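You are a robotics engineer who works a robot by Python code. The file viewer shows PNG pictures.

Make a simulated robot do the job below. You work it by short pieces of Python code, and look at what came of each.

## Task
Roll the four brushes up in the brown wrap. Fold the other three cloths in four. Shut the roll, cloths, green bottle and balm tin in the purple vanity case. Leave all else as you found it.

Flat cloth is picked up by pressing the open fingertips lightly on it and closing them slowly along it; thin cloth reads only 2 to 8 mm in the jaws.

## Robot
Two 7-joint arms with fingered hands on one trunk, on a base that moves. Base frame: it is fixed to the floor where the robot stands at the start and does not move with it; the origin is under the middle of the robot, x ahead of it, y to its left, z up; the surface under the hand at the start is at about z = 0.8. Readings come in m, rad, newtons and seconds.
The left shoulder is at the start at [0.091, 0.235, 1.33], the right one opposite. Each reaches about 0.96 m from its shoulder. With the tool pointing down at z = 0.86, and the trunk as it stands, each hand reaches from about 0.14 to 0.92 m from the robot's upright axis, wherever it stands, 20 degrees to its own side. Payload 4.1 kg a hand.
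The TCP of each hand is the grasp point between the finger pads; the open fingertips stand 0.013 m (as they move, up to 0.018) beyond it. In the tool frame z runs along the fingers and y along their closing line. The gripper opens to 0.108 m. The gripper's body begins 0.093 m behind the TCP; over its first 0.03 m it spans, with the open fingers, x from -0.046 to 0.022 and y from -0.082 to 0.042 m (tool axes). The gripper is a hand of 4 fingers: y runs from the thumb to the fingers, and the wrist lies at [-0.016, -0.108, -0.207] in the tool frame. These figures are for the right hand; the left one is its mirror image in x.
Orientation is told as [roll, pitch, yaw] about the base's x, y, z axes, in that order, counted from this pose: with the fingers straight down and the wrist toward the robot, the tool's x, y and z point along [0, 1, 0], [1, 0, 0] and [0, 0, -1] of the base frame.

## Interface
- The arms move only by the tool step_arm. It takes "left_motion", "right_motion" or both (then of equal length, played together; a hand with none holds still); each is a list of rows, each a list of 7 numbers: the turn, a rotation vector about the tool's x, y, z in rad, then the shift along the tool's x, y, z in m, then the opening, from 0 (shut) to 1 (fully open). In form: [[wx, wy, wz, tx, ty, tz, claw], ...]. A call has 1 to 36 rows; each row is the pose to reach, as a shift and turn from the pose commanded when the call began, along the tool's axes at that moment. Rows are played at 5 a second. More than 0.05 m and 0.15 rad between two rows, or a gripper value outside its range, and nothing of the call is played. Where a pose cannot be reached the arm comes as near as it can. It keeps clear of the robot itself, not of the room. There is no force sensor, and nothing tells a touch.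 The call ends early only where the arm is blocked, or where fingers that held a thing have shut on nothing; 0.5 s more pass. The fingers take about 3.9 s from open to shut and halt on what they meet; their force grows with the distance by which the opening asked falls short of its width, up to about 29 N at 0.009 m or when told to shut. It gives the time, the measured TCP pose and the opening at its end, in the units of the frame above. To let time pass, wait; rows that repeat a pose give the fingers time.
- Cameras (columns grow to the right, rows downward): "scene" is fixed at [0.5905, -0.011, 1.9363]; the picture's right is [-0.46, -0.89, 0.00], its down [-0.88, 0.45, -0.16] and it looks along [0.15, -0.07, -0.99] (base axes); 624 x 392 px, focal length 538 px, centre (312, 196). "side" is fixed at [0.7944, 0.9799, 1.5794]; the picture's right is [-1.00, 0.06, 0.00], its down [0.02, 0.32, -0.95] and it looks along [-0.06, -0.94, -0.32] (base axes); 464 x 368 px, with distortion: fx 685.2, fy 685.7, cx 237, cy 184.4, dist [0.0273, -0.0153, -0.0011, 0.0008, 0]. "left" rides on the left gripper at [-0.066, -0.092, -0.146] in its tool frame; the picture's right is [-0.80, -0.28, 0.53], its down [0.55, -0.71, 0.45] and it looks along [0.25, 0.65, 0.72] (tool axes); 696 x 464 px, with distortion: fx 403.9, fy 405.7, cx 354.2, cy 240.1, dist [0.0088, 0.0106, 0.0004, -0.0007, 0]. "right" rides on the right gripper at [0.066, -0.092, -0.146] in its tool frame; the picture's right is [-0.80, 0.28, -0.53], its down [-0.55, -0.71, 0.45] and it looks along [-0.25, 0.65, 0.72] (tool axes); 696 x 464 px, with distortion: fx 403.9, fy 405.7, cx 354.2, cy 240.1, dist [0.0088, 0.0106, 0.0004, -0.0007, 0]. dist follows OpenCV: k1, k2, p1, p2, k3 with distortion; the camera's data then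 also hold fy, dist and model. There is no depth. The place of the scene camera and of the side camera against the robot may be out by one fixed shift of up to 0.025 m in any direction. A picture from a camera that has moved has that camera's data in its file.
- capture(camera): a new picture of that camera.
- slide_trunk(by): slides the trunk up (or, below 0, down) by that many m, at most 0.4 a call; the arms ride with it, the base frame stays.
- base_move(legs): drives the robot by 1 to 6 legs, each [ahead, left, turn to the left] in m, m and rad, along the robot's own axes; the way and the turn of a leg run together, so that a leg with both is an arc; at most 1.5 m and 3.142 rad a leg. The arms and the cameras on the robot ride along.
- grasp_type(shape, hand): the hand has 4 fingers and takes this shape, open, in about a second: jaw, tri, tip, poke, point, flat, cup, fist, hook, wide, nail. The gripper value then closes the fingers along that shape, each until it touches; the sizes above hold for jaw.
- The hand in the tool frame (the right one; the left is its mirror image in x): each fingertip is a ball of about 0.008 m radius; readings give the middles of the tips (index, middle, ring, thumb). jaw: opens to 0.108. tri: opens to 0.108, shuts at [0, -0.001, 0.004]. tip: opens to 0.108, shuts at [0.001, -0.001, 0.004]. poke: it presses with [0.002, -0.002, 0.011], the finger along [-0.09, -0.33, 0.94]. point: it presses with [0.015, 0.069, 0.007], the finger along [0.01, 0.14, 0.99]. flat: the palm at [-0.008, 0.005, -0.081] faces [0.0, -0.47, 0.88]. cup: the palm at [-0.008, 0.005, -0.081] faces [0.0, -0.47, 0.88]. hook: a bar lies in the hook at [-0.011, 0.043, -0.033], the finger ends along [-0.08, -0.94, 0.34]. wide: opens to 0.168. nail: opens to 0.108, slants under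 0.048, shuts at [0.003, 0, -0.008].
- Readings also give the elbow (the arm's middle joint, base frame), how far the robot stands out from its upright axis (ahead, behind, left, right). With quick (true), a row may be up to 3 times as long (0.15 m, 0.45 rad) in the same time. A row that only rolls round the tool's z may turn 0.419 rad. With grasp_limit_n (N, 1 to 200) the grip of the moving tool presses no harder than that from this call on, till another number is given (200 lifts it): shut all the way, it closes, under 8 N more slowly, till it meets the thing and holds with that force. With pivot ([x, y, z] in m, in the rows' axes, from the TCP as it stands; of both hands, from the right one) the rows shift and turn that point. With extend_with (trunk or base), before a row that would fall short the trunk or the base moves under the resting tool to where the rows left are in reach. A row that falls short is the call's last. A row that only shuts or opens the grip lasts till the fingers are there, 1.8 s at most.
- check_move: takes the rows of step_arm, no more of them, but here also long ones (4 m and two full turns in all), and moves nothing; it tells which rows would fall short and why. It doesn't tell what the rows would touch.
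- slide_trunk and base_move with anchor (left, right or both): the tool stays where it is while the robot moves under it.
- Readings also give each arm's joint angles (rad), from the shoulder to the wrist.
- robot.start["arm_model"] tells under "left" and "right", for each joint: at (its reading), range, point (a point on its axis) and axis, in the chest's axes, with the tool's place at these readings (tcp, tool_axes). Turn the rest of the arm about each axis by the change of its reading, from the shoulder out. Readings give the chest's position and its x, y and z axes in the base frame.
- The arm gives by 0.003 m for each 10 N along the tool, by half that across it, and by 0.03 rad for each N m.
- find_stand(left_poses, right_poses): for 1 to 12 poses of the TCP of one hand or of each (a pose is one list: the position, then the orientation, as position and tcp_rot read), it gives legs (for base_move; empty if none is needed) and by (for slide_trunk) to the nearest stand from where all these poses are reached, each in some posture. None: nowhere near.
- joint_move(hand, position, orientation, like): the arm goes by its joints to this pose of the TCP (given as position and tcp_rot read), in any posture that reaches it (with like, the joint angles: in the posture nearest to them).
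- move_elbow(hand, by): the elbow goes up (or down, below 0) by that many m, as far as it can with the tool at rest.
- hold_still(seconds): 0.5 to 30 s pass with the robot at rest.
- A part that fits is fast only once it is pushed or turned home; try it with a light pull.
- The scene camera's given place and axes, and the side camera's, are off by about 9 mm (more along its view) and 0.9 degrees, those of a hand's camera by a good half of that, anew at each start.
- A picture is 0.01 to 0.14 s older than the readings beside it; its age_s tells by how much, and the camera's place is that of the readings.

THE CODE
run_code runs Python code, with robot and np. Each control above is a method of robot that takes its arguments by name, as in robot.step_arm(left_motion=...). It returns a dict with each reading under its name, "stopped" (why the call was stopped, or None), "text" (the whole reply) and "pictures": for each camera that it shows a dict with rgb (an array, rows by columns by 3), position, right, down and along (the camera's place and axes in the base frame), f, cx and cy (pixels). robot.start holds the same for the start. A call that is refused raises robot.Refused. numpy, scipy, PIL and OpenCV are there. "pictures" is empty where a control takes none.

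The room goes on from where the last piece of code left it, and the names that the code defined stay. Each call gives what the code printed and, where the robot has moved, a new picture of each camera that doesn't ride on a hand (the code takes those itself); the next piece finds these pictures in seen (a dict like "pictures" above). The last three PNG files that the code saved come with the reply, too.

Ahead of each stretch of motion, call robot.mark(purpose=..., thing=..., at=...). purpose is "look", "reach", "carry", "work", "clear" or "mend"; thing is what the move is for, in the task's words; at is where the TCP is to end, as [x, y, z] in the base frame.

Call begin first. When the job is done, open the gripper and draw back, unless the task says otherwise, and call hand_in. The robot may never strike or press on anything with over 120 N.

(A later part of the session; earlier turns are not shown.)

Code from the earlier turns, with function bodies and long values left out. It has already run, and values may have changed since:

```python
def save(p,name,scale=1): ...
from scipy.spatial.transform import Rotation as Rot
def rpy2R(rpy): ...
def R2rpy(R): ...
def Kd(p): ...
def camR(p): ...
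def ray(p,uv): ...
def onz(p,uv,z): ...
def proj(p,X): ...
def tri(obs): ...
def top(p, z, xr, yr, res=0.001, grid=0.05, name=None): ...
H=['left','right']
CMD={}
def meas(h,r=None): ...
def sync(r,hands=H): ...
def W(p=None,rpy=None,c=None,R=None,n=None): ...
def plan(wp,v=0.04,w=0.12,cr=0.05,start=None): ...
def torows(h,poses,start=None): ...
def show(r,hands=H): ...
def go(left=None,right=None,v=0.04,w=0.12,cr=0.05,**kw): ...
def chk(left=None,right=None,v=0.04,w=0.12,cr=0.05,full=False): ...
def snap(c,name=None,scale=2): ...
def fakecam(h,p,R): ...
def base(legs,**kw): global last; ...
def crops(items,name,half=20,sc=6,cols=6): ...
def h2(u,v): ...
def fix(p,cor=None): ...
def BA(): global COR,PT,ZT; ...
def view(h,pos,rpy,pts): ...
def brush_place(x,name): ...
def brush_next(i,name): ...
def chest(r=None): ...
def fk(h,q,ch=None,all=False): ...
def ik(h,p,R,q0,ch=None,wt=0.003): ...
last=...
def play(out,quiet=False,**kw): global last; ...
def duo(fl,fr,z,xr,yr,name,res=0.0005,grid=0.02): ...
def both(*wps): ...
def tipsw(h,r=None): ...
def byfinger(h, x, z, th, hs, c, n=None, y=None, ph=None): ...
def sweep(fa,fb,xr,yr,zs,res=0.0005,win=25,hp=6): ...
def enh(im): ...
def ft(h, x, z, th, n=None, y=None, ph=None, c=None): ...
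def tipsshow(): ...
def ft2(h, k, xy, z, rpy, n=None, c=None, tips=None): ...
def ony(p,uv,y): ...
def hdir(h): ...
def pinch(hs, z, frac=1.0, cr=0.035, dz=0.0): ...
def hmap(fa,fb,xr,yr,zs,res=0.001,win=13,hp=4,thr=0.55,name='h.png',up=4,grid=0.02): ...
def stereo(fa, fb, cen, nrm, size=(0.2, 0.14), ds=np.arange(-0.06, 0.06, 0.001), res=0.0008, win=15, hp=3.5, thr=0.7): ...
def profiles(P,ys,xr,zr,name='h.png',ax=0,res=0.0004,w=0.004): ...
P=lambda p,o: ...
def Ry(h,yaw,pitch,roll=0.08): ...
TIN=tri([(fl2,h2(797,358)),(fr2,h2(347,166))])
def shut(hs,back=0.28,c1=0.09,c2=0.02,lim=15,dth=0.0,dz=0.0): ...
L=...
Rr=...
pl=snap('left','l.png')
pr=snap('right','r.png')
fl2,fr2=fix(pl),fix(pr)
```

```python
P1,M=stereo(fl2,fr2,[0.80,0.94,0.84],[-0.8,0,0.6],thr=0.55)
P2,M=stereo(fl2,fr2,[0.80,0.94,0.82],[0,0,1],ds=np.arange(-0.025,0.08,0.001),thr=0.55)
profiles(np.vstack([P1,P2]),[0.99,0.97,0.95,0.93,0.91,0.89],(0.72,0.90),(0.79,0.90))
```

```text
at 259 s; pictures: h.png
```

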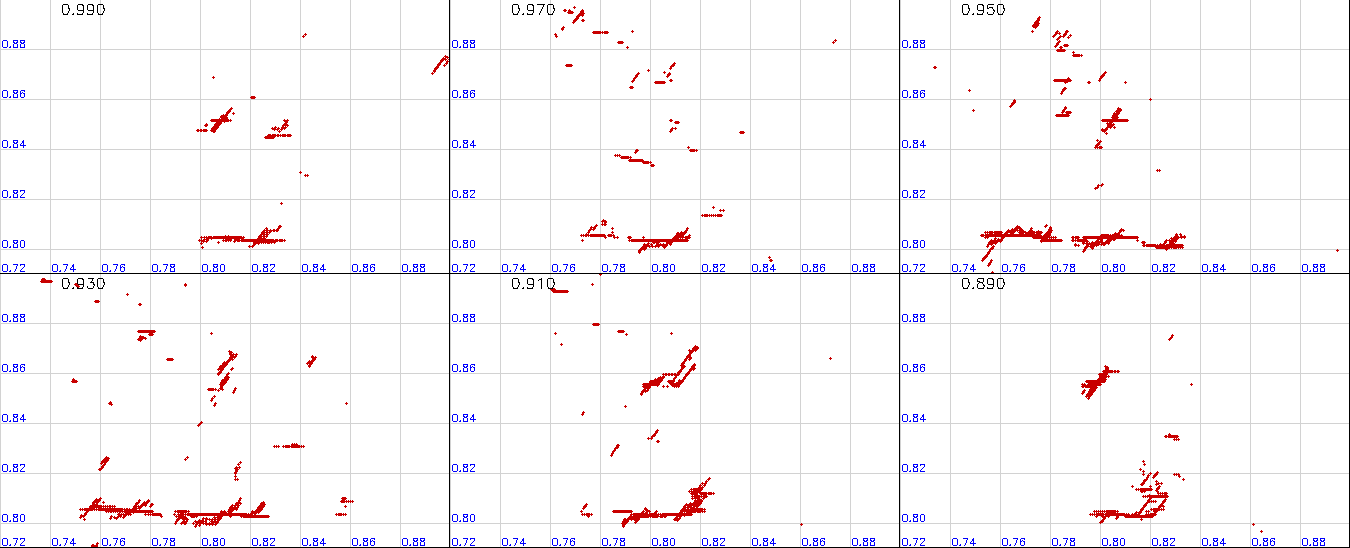

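```python
L=[W([0.803,1.036,0.847],[-0.06,-0.56,-0.07],n=3),W([0.800,1.039,0.827],[-0.05,-0.70,-0.07],n=3)]
Rr=[W([0.789,0.855,0.847],[0.06,-0.56,-0.07],n=3),W([0.787,0.858,0.827],[0.05,-0.70,-0.07],n=3)]
r=chk(left=L,right=Rr)
robot.mark(purpose='work',thing='teal cloth',at=[0.787,0.858,0.827])
go(left=L,right=Rr,quiet=True); tipsshow()
pl=snap('left','l0.png'); pr=snap('right')
fl2,fr2=fix(pl),fix(pr)
duo(fl2,fr2,0.8048,(0.68,0.92),(0.77,1.11),'e.png')
```

```text
6 rows: every row is in reach
left fingertips at the last pose, as now bent (base frame): [[0.81, 1.031, 0.83], [0.812, 1.049, 0.83], [0.807, 1.066, 0.829], [0.798, 1.038, 0.822]]
right fingertips at the last pose, as now bent (base frame): [[0.801, 0.865, 0.832], [0.798, 0.848, 0.831], [0.792, 0.831, 0.829], [0.786, 0.86, 0.824]]
left [[0.8071, 1.0312, 0.83], [0.8113, 1.0485, 0.8297], [0.8073, 1.0665, 0.8294], [0.7985, 1.0371, 0.8242]] dz -0.0001
right [[0.8006, 0.8676, 0.8313], [0.7977, 0.849, 0.8296], [0.79, 0.8321, 0.8284], [0.7856, 0.8615, 0.8238]] dz -0.0004
pic 145 left
pic 146 right
at 261 s; pictures: scene, side, l0.png, e.png
```

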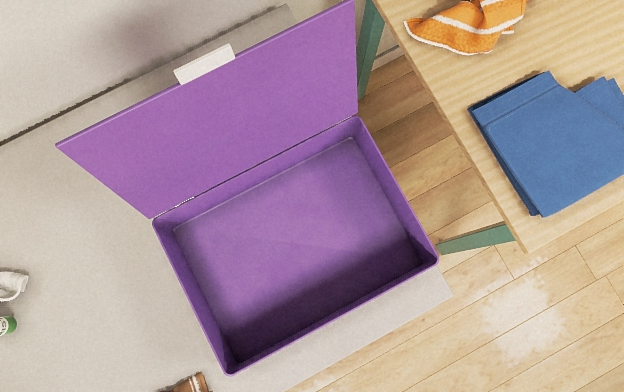

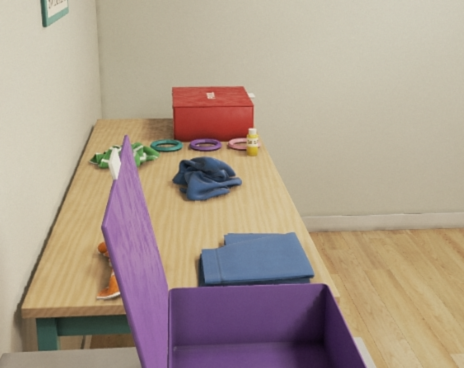

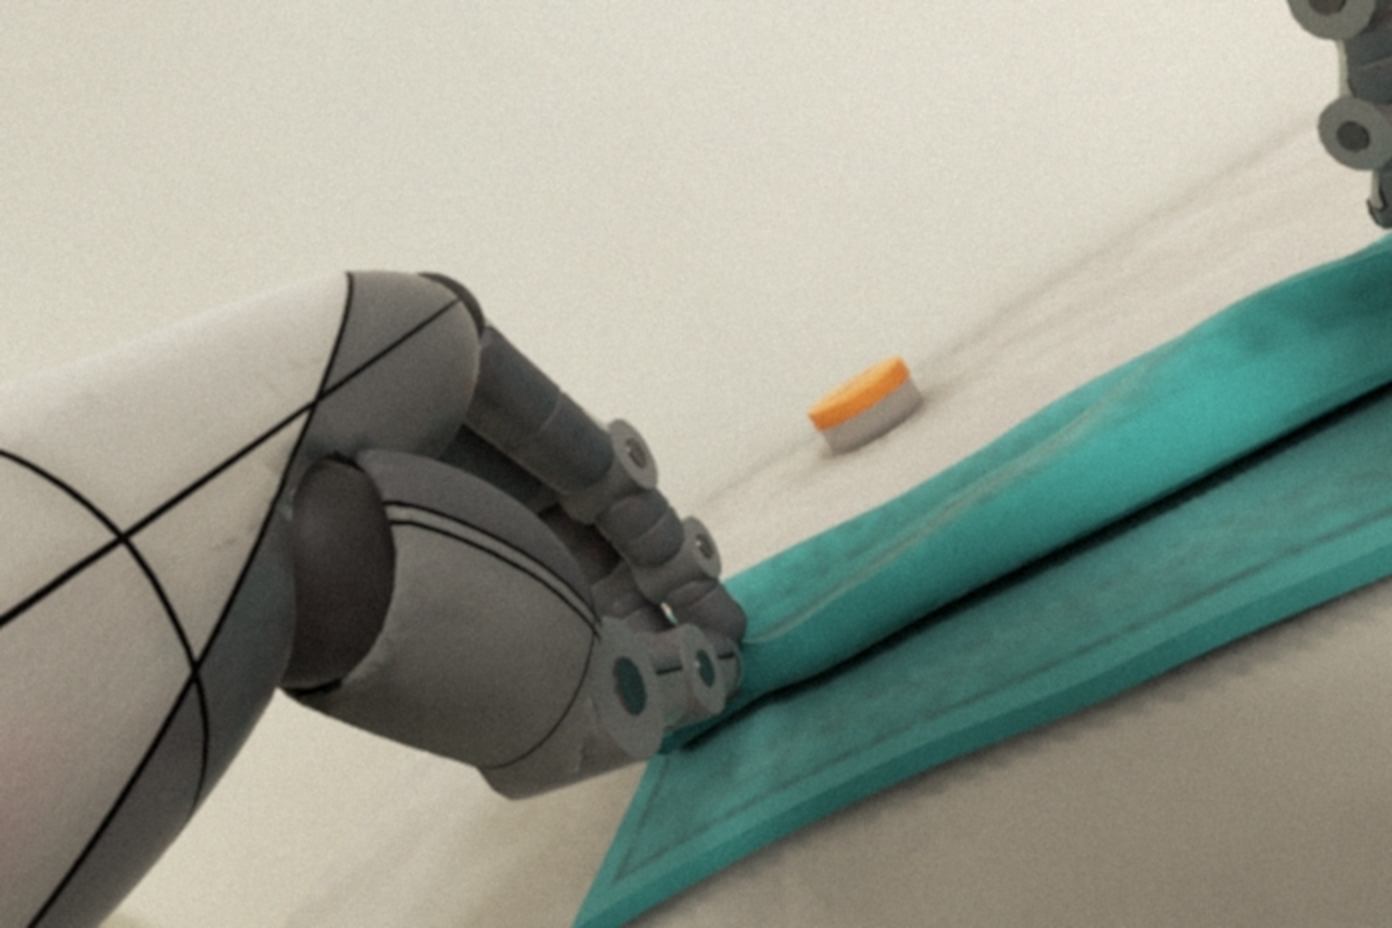

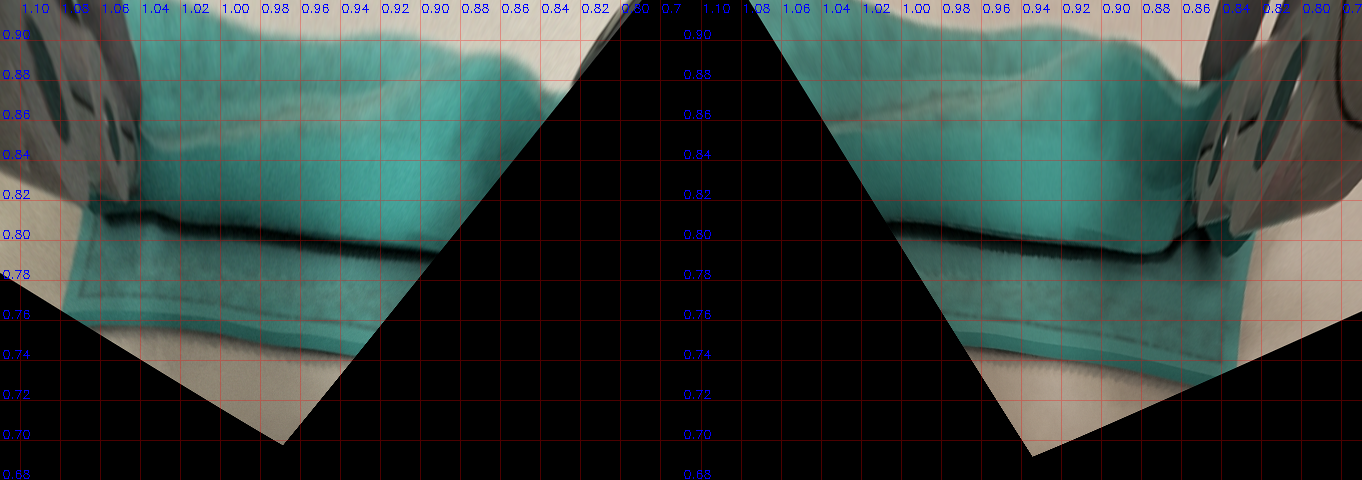

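```python
robot.mark(purpose='clear',thing='teal cloth',at=[0.74,0.85,0.885])
pL=CMD['left'][0]+[0.005,0.002,0]; pR=CMD['right'][0]+[-0.008,0.002,0]
L=[W(pL,n=2),W(pL+[-0.001,0,0.003],c=0.10,n=3),W(pL+[-0.010,0,0.006],c=0.22,n=3),W(pL+[-0.045,0,0.011],[-0.05,-0.65,-0.07],c=0.24,n=3),W([0.755,1.035,0.885],[-0.06,-0.3,-0.1],c=0.30,n=4)]
Rr=[W(pR,n=2),W(pR+[0.0,0,0.003],c=0.10,n=3),W(pR+[-0.009,0,0.007],c=0.22,n=3),W(pR+[-0.043,0,0.012],[0.05,-0.65,-0.07],c=0.24,n=3),W([0.735,0.84,0.885],[0.06,-0.3,-0.03],c=0.28,n=4)]
go(left=L,right=Rr,quiet=True); tipsshow()
pl=snap('left','l.png'); pr=snap('right','r.png')
fl2,fr2=fix(pl),fix(pr)
duo(fl2,fr2,0.809,(0.68,0.92),(0.77,1.11),'e.png')
```

```text
left [[0.778, 1.0246, 0.889], [0.7805, 1.0436, 0.8879], [0.7809, 1.062, 0.8904], [0.7336, 1.0399, 0.8751]] dz -0.0002
right [[0.7577, 0.8507, 0.8891], [0.7591, 0.8309, 0.8881], [0.7577, 0.8134, 0.8898], [0.7148, 0.8411, 0.875]] dz 0.0002
pic 147 left
pic 148 right
at 265 s; pictures: scene, side, l.png, r.png, e.png
```

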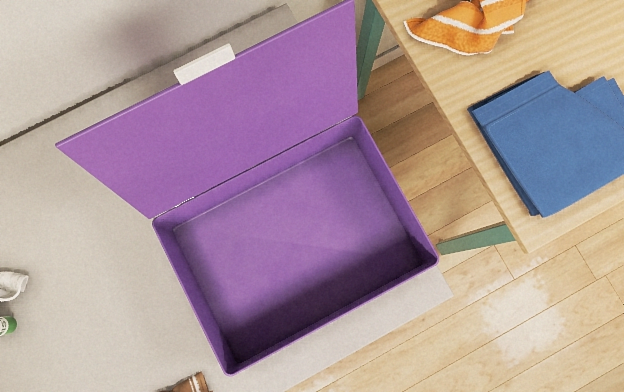

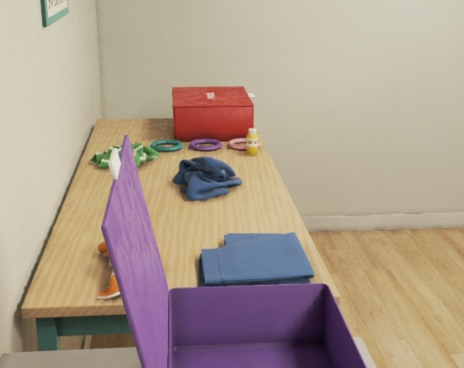

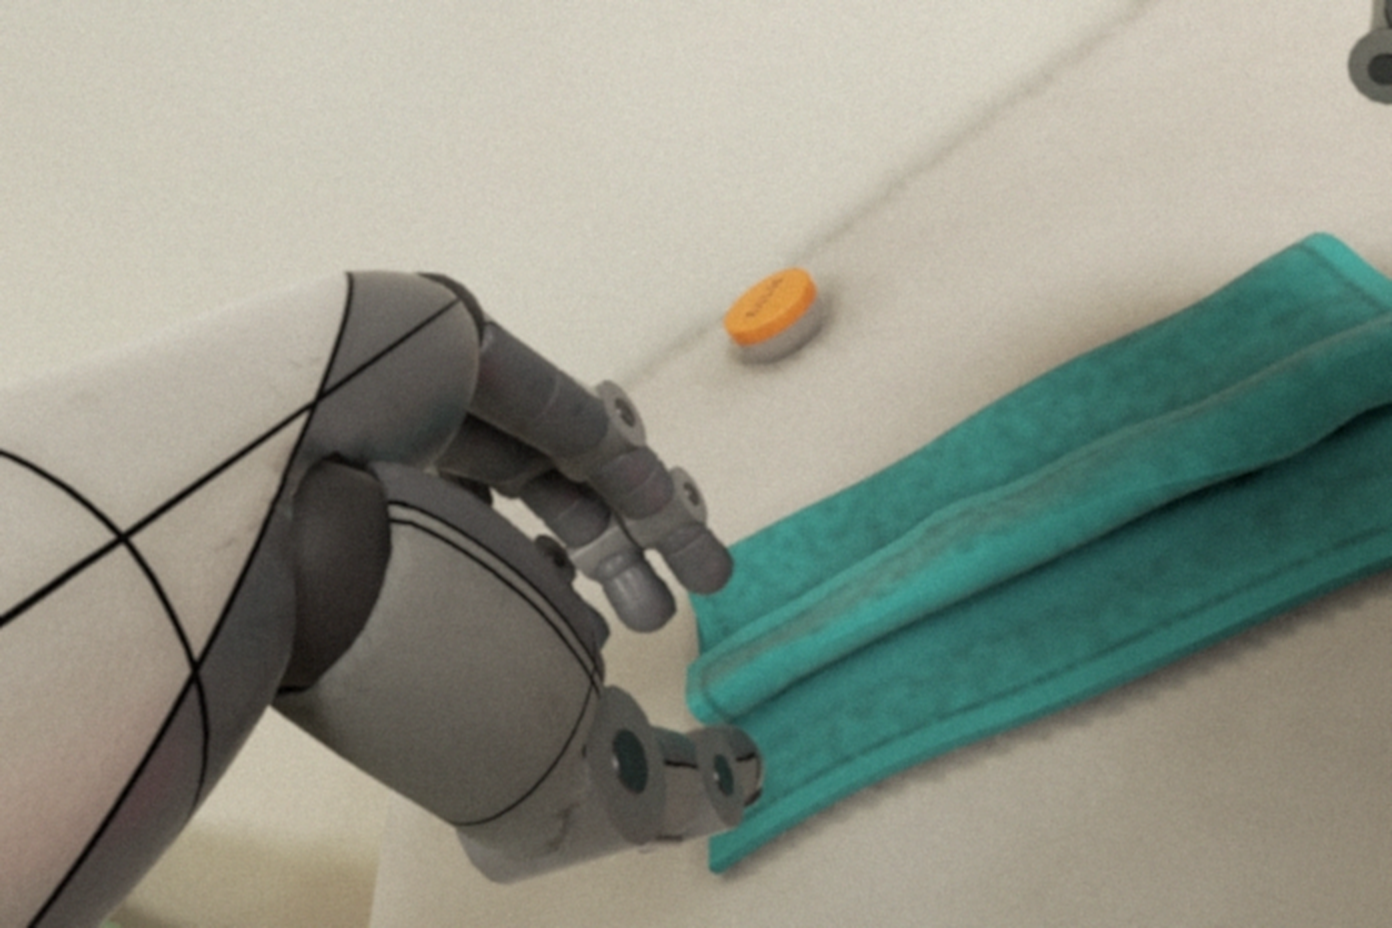

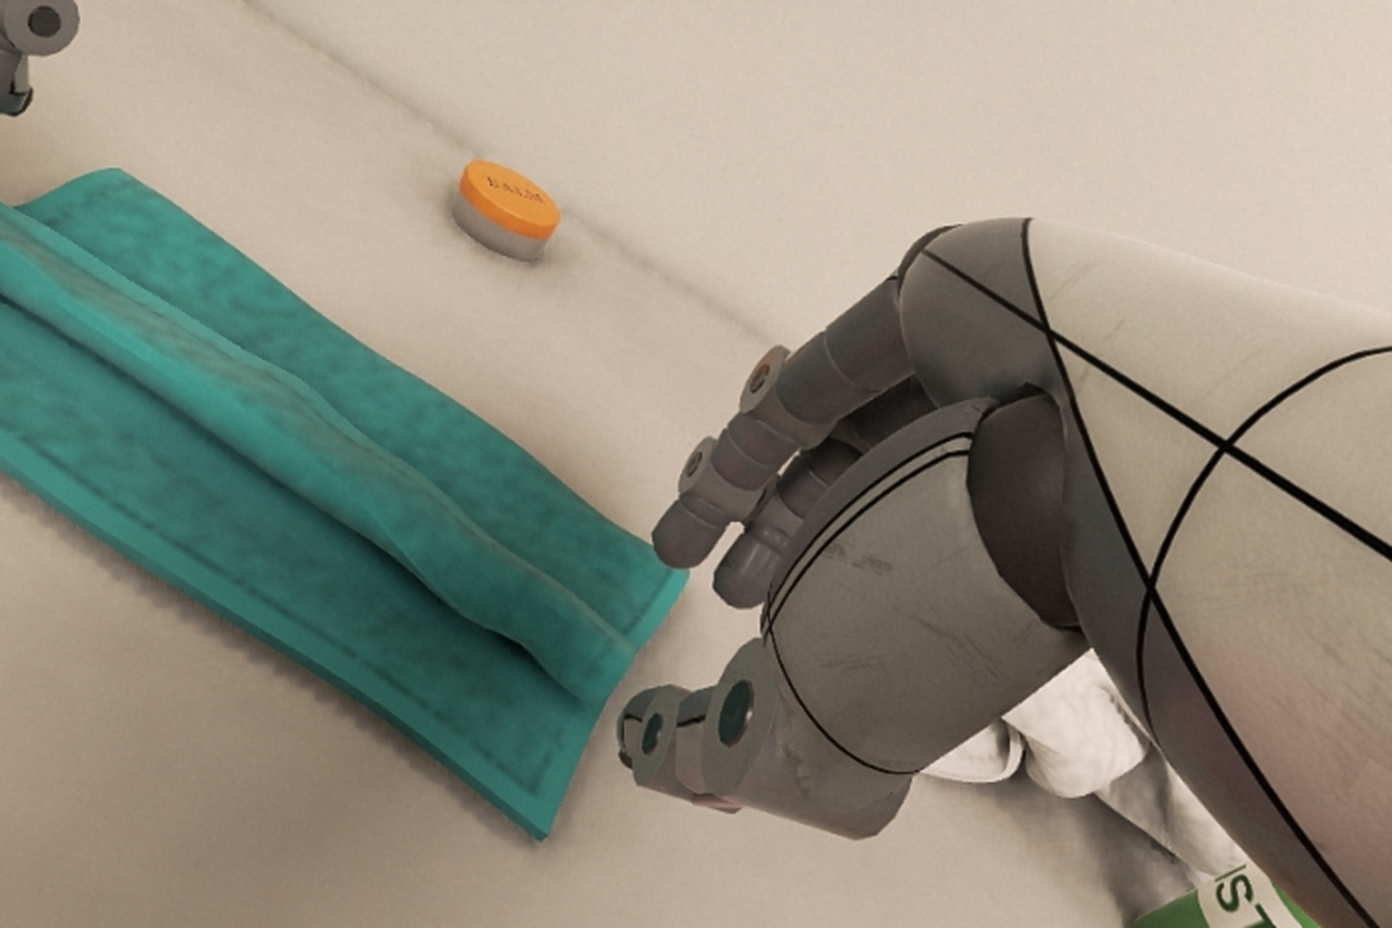

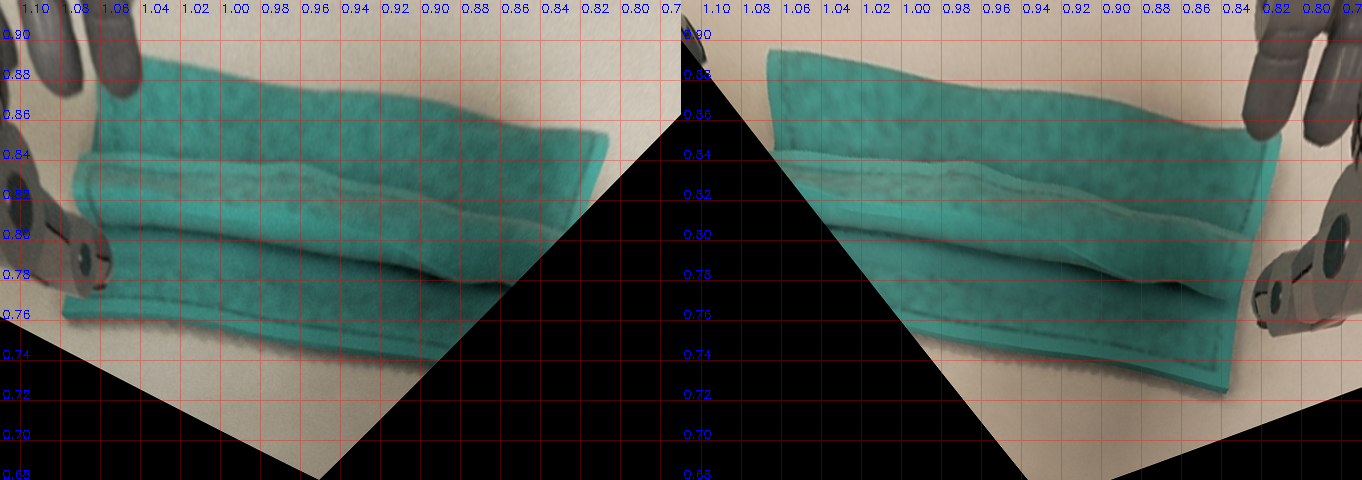

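```python
P2,M=stereo(fl2,fr2,[0.81,0.95,0.81],[0,0,1],size=(0.26,0.2),ds=np.arange(-0.012,0.035,0.0005),thr=0.5,win=13)
profiles(P2,[1.03,1.0,0.97,0.94,0.91,0.88],(0.72,0.92),(0.79,0.85),res=0.0004)
print(tri([(fl2,h2(940,512)),(fr2,h2(300,378))]))
```

```text
(array([0.8295, 0.9638, 0.8168]), [0.0005005196387031017, 0.0005005196387029522])
at 265 s; pictures: h.png
```

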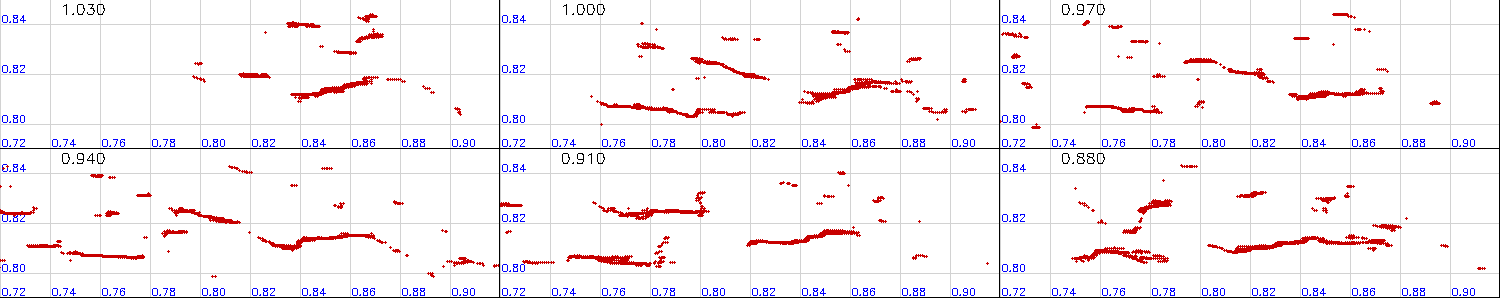

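```python
def tipmodel(h,c):
    hs=0.008+0.054*c; s=1 if h=='right' else -1
    return np.array([[0.009*s,hs,0.0042],[-0.0097*s,hs,0.004],[-0.0277*s,hs,0.0004],[(0.001-0.008*c)*s,-hs,0.003]])
def fing(h,xy,z,rpy,c,n=None):
    return ft2(h,1,xy,z,rpy,n=n,c=c,tips=tipmodel(h,c))
robot.mark(purpose='mend',thing='teal cloth',at=[0.715,0.87,0.83])
oL=[-0.08,0.25,-0.06]; oR=[0.08,0.25,-0.12]
L=[fing('left',(0.85,1.045),0.85,[-0.08,0.2,-0.06],0.40,n=5),fing('left',(0.849,1.045),0.8185,oL,0.42,n=3),fing('left',(0.825,1.047),0.8178,oL,0.42,n=3),fing('left',(0.772,1.051),0.8185,oL,0.42,n=4),fing('left',(0.765,1.05),0.87,[-0.08,0.05,-0.12],0.42,n=4)]
Rr=[fing('right',(0.815,0.853),0.85,[0.08,0.2,-0.12],0.40,n=5),fing('right',(0.813,0.853),0.8180,oR,0.42,n=3),fing('right',(0.79,0.855),0.8178,oR,0.42,n=3),fing('right',(0.737,0.859),0.8185,oR,0.42,n=4),fing('right',(0.73,0.835),0.87,[0.08,0.05,-0.05],0.42,n=4)]
for a,b in zip(L,Rr): print(np.linalg.norm(a['p']+a['R']@[-0.066,-0.092,-0.146]-b['p']-b['R']@[0.066,-0.092,-0.146]).round(3),end=' ')
r=chk(left=L,right=Rr)
go(left=L,right=Rr,quiet=True); tipsshow()
pl=snap('left','l.png'); pr=snap('right','r.png')
fl2,fr2=fix(pl),fix(pr)
duo(fl2,fr2,0.809,(0.68,0.92),(0.77,1.11),'e.png')
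```

```text
0.065 0.065 0.065 0.065 0.1 19 rows: every row is in reach
left fingertips at the last pose, as now bent (base frame): [[0.757, 1.033, 0.872], [0.759, 1.052, 0.87], [0.761, 1.07, 0.873], [0.71, 1.049, 0.874]]
right fingertips at the last pose, as now bent (base frame): [[0.723, 0.854, 0.872], [0.723, 0.835, 0.87], [0.722, 0.818, 0.872], [0.677, 0.846, 0.874]]
left [[0.7625, 1.0322, 0.8718], [0.7655, 1.0511, 0.8701], [0.767, 1.0689, 0.8719], [0.7045, 1.0513, 0.8754]] dz 0.0004
right [[0.7295, 0.8544, 0.8718], [0.7301, 0.8359, 0.87], [0.729, 0.8183, 0.8709], [0.6691, 0.8452, 0.8752]] dz 0.0
pic 149 left
pic 150 right
at 269 s; pictures: scene, side, l.png, r.png, e.png
```

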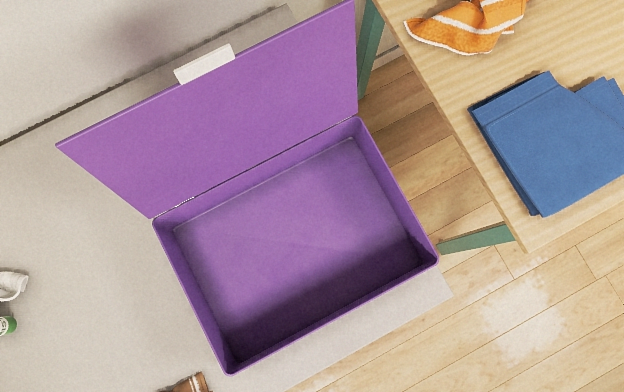

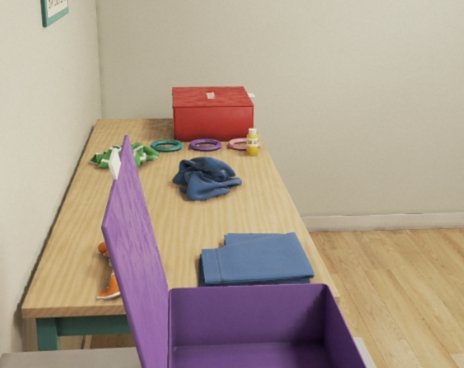

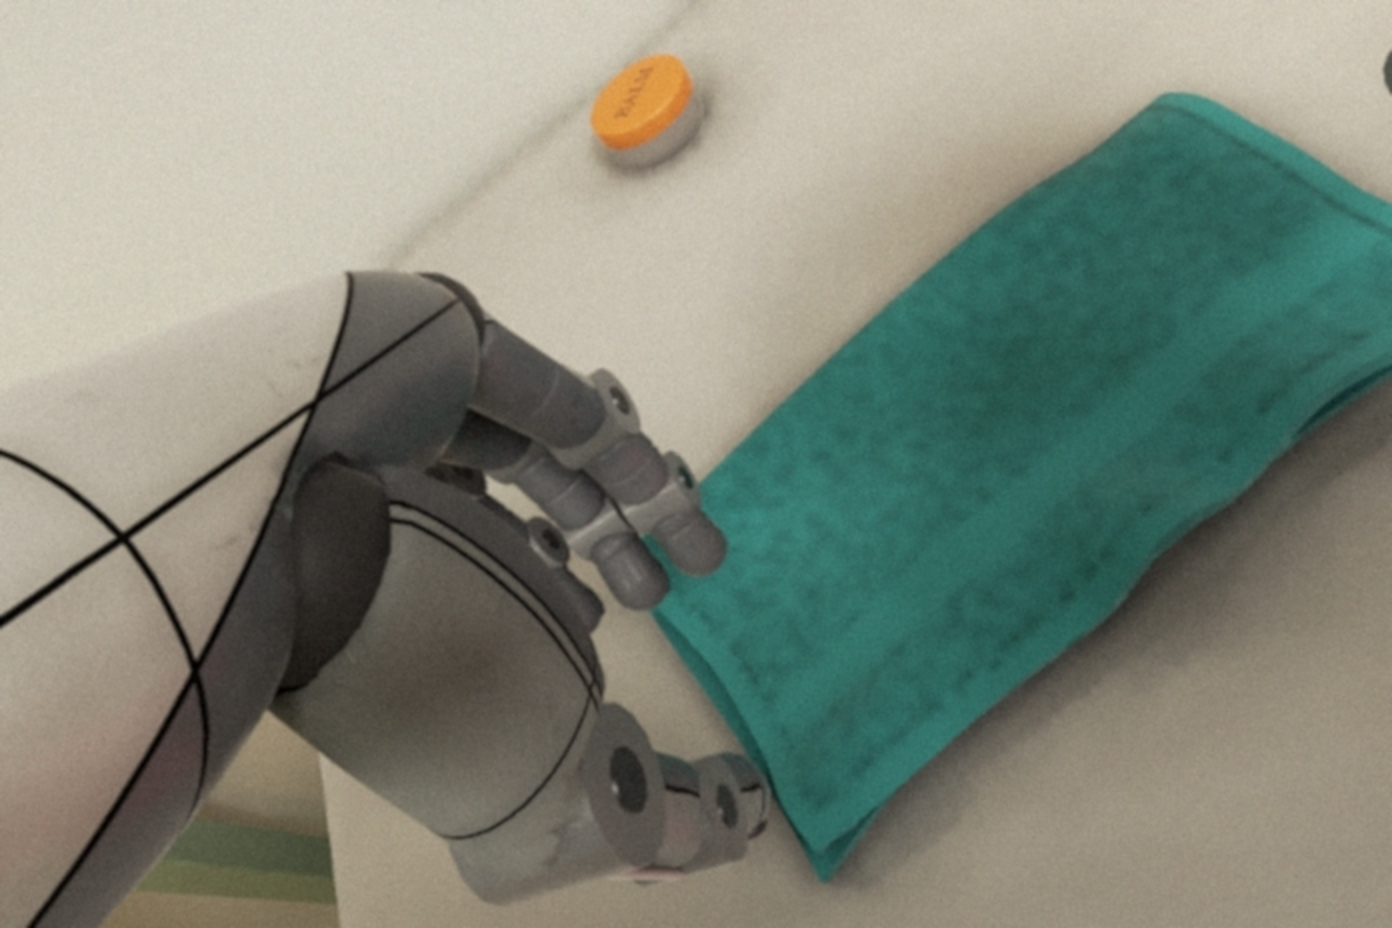

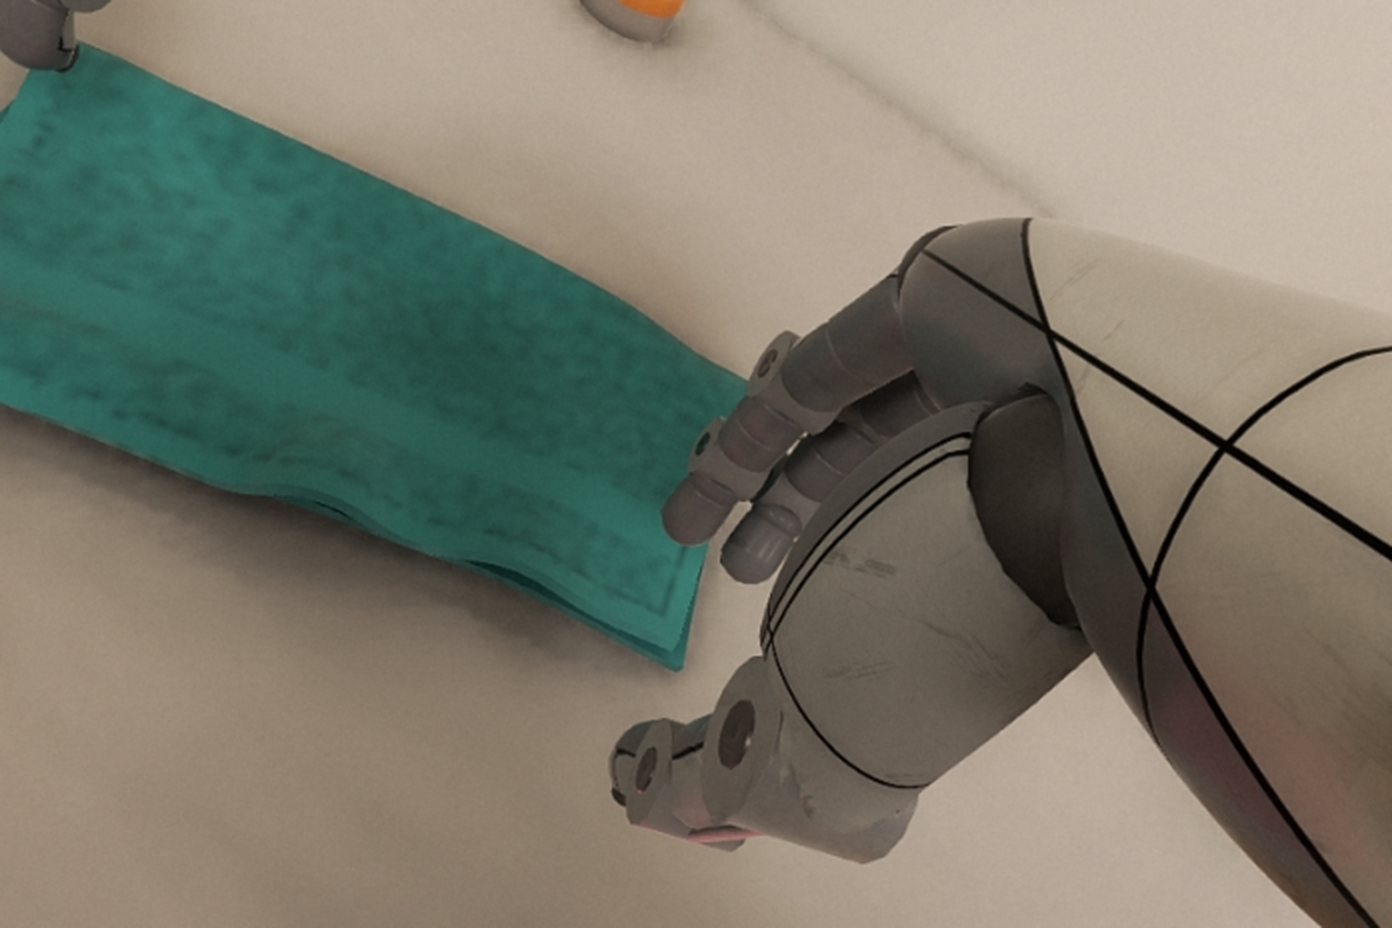

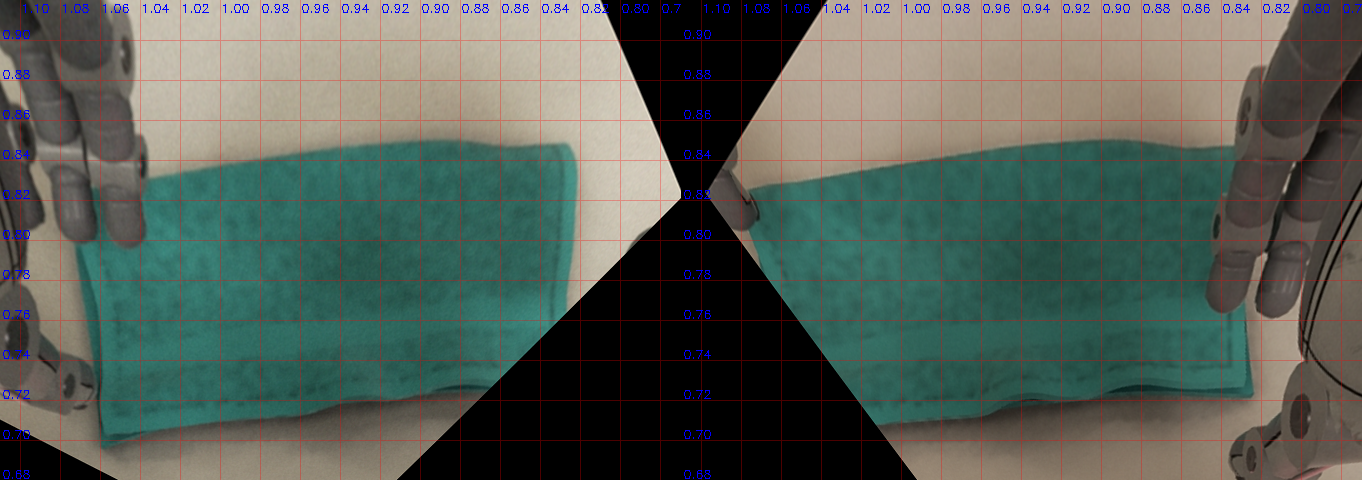

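```python
robot.mark(purpose='reach',thing='teal cloth',at=[0.776,0.848,0.817])
L=[W([0.755,0.97,0.885],[-0.08,0.05,-0.85],c=0.426,n=5),W([0.776,0.85,0.845],[-0.08,0.10,-1.60],c=0.426,n=6)]
Rr=[W([0.66,0.70,0.895],[0.08,0.0,0.1],n=5),W([0.64,0.625,0.905],[0.1,-0.05,0.25],n=6)]
r=chk(left=L,right=Rr)
go(left=L,right=Rr,quiet=True); tipsshow()
pl=snap('left','l.png'); pr=snap('right','r.png')
fl2,fr2=fix(pl),fix(pr)
duo(fl2,fr2,0.809,(0.68,0.90),(0.76,1.10),'e.png')
```

```text
14 rows: every row is in reach
left fingertips at the last pose, as now bent (base frame): [[0.766, 0.821, 0.838], [0.785, 0.821, 0.837], [0.803, 0.819, 0.839], [0.78, 0.881, 0.844]]
right fingertips at the last pose, as now bent (base frame): [[0.667, 0.642, 0.903], [0.672, 0.623, 0.901], [0.676, 0.607, 0.903], [0.611, 0.615, 0.9]]
left [[0.7658, 0.8212, 0.8386], [0.7849, 0.8199, 0.8368], [0.8027, 0.82, 0.8385], [0.7796, 0.8803, 0.8453]] dz 0.0
right [[0.6664, 0.6403, 0.903], [0.6726, 0.6228, 0.9009], [0.6766, 0.6056, 0.9015], [0.6113, 0.6137, 0.9002]] dz -0.0006
pic 151 left
pic 152 right
at 273 s; pictures: scene, side, l.png, r.png, e.png
```

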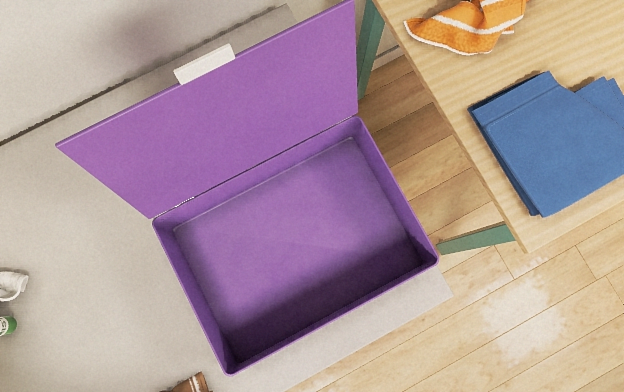

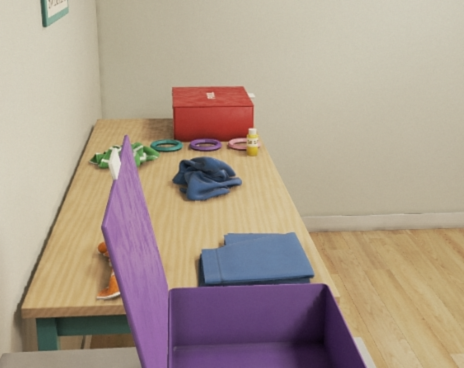

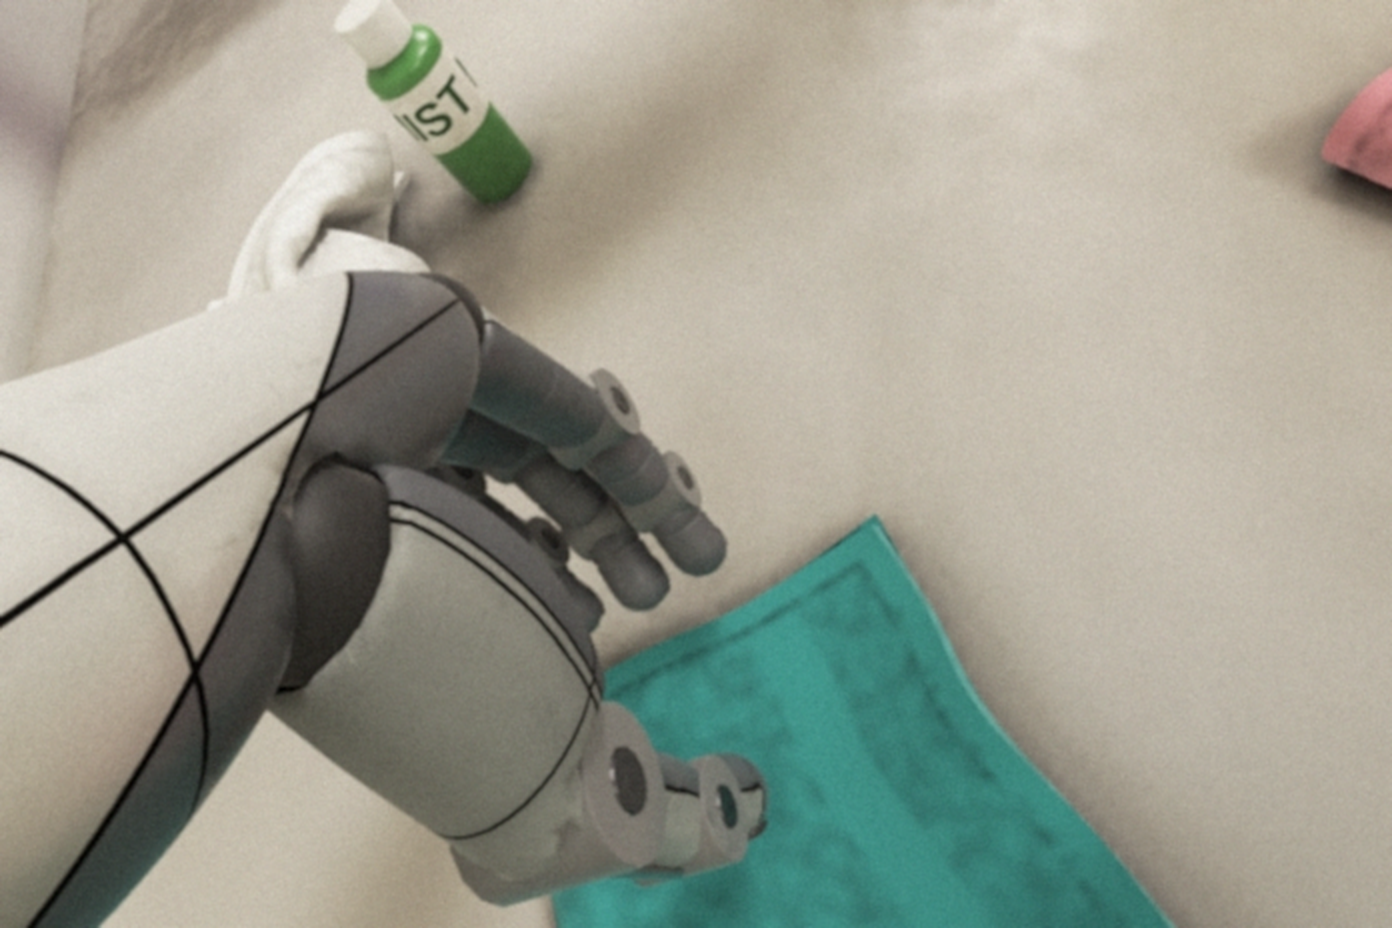

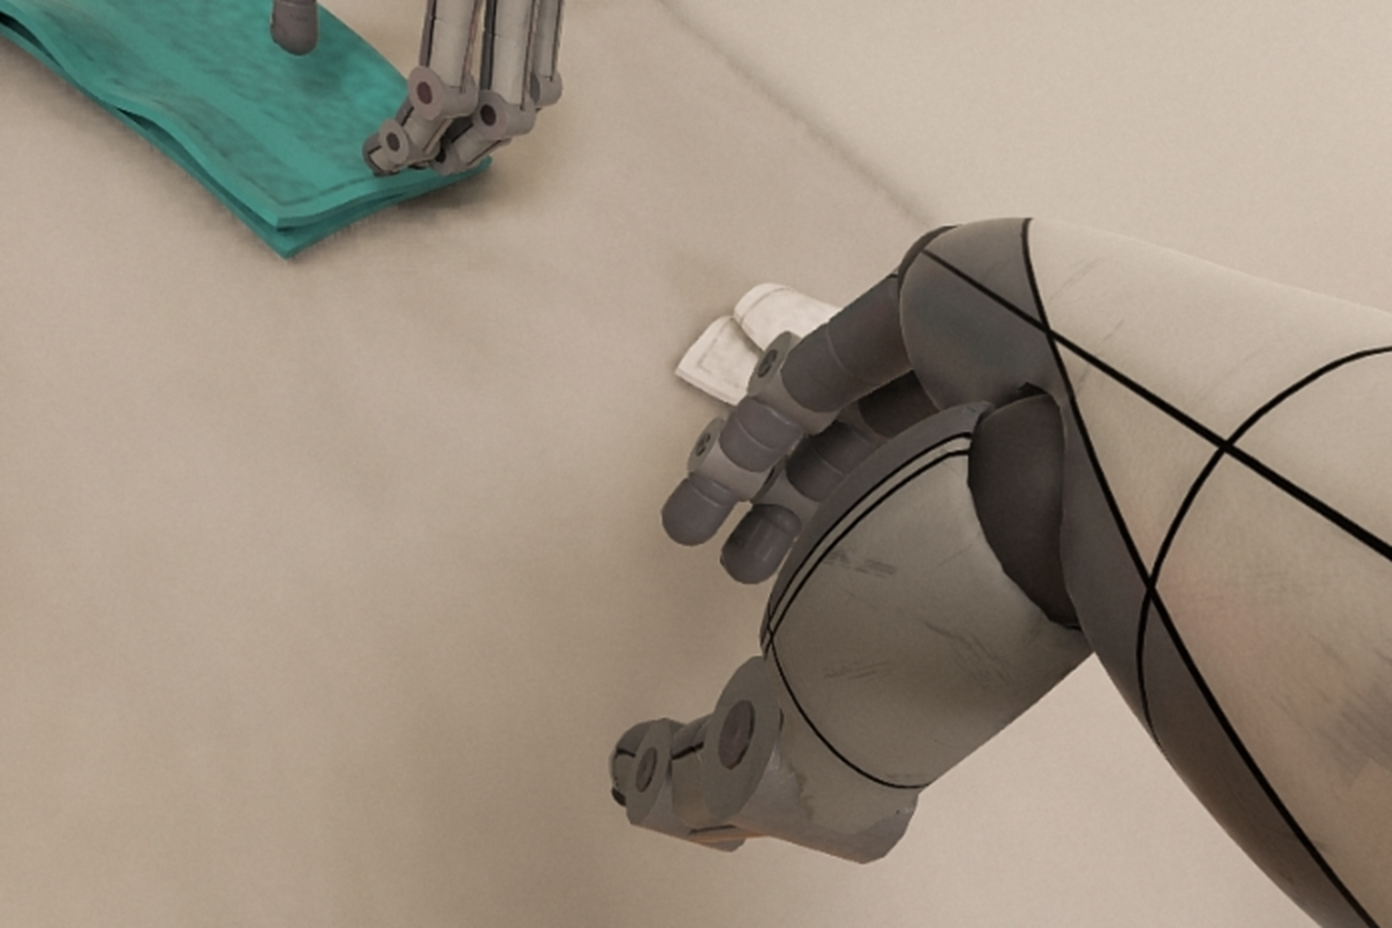

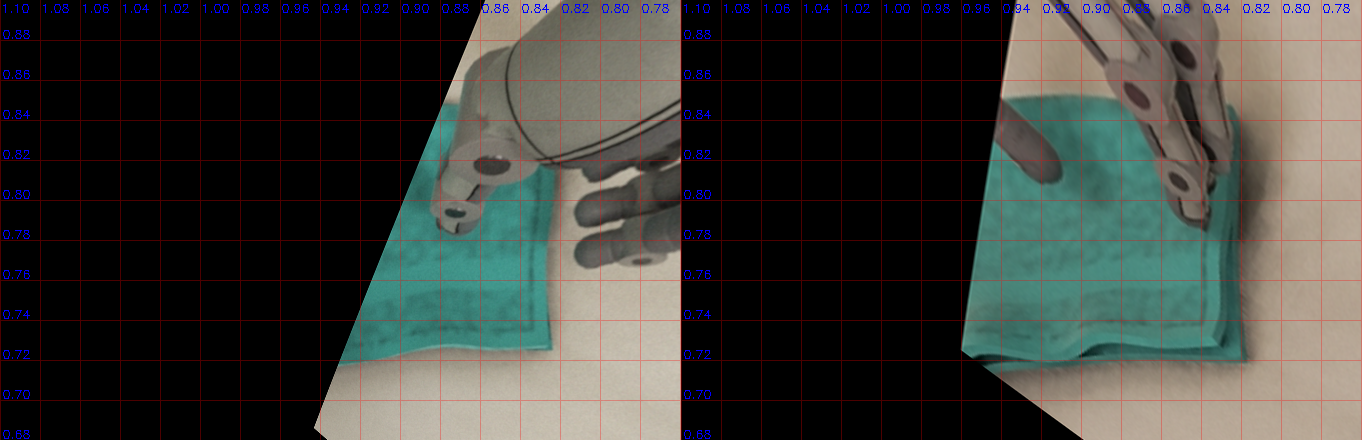

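```python
go(left=[W([0.776,0.8455,0.825],[-0.08,0.08,-1.56],c=0.46,n=3),W([0.776,0.8455,0.8150],n=2)],quiet=True); tipsshow()
shut(['left'],back=0.30,c1=0.14,c2=0.0,dth=0.08,lim=15)
pl=snap('left','l0.png'); pr=snap('right','r0.png')
```

```text
left [[0.7677, 0.8135, 0.8101], [0.7845, 0.8135, 0.8084], [0.8039, 0.8129, 0.8114], [0.7789, 0.878, 0.816]] dz 0.0014
right [[0.6661, 0.6402, 0.9032], [0.6723, 0.6227, 0.9012], [0.6763, 0.6055, 0.9018], [0.611, 0.6136, 0.9003]] dz -0.0004
left [[0.7684, 0.8511, 0.81], [0.7861, 0.851, 0.8089], [0.8041, 0.8533, 0.811], [0.775, 0.8711, 0.8161]] dz 0.0007
right [[0.6664, 0.6403, 0.903], [0.6726, 0.6228, 0.9009], [0.6766, 0.6056, 0.9015], [0.6113, 0.6137, 0.9002]] dz -0.0006
{'left': 0.0125}
pic 153 left
pic 154 right
at 278 s; pictures: scene, side, l0.png, r0.png
```

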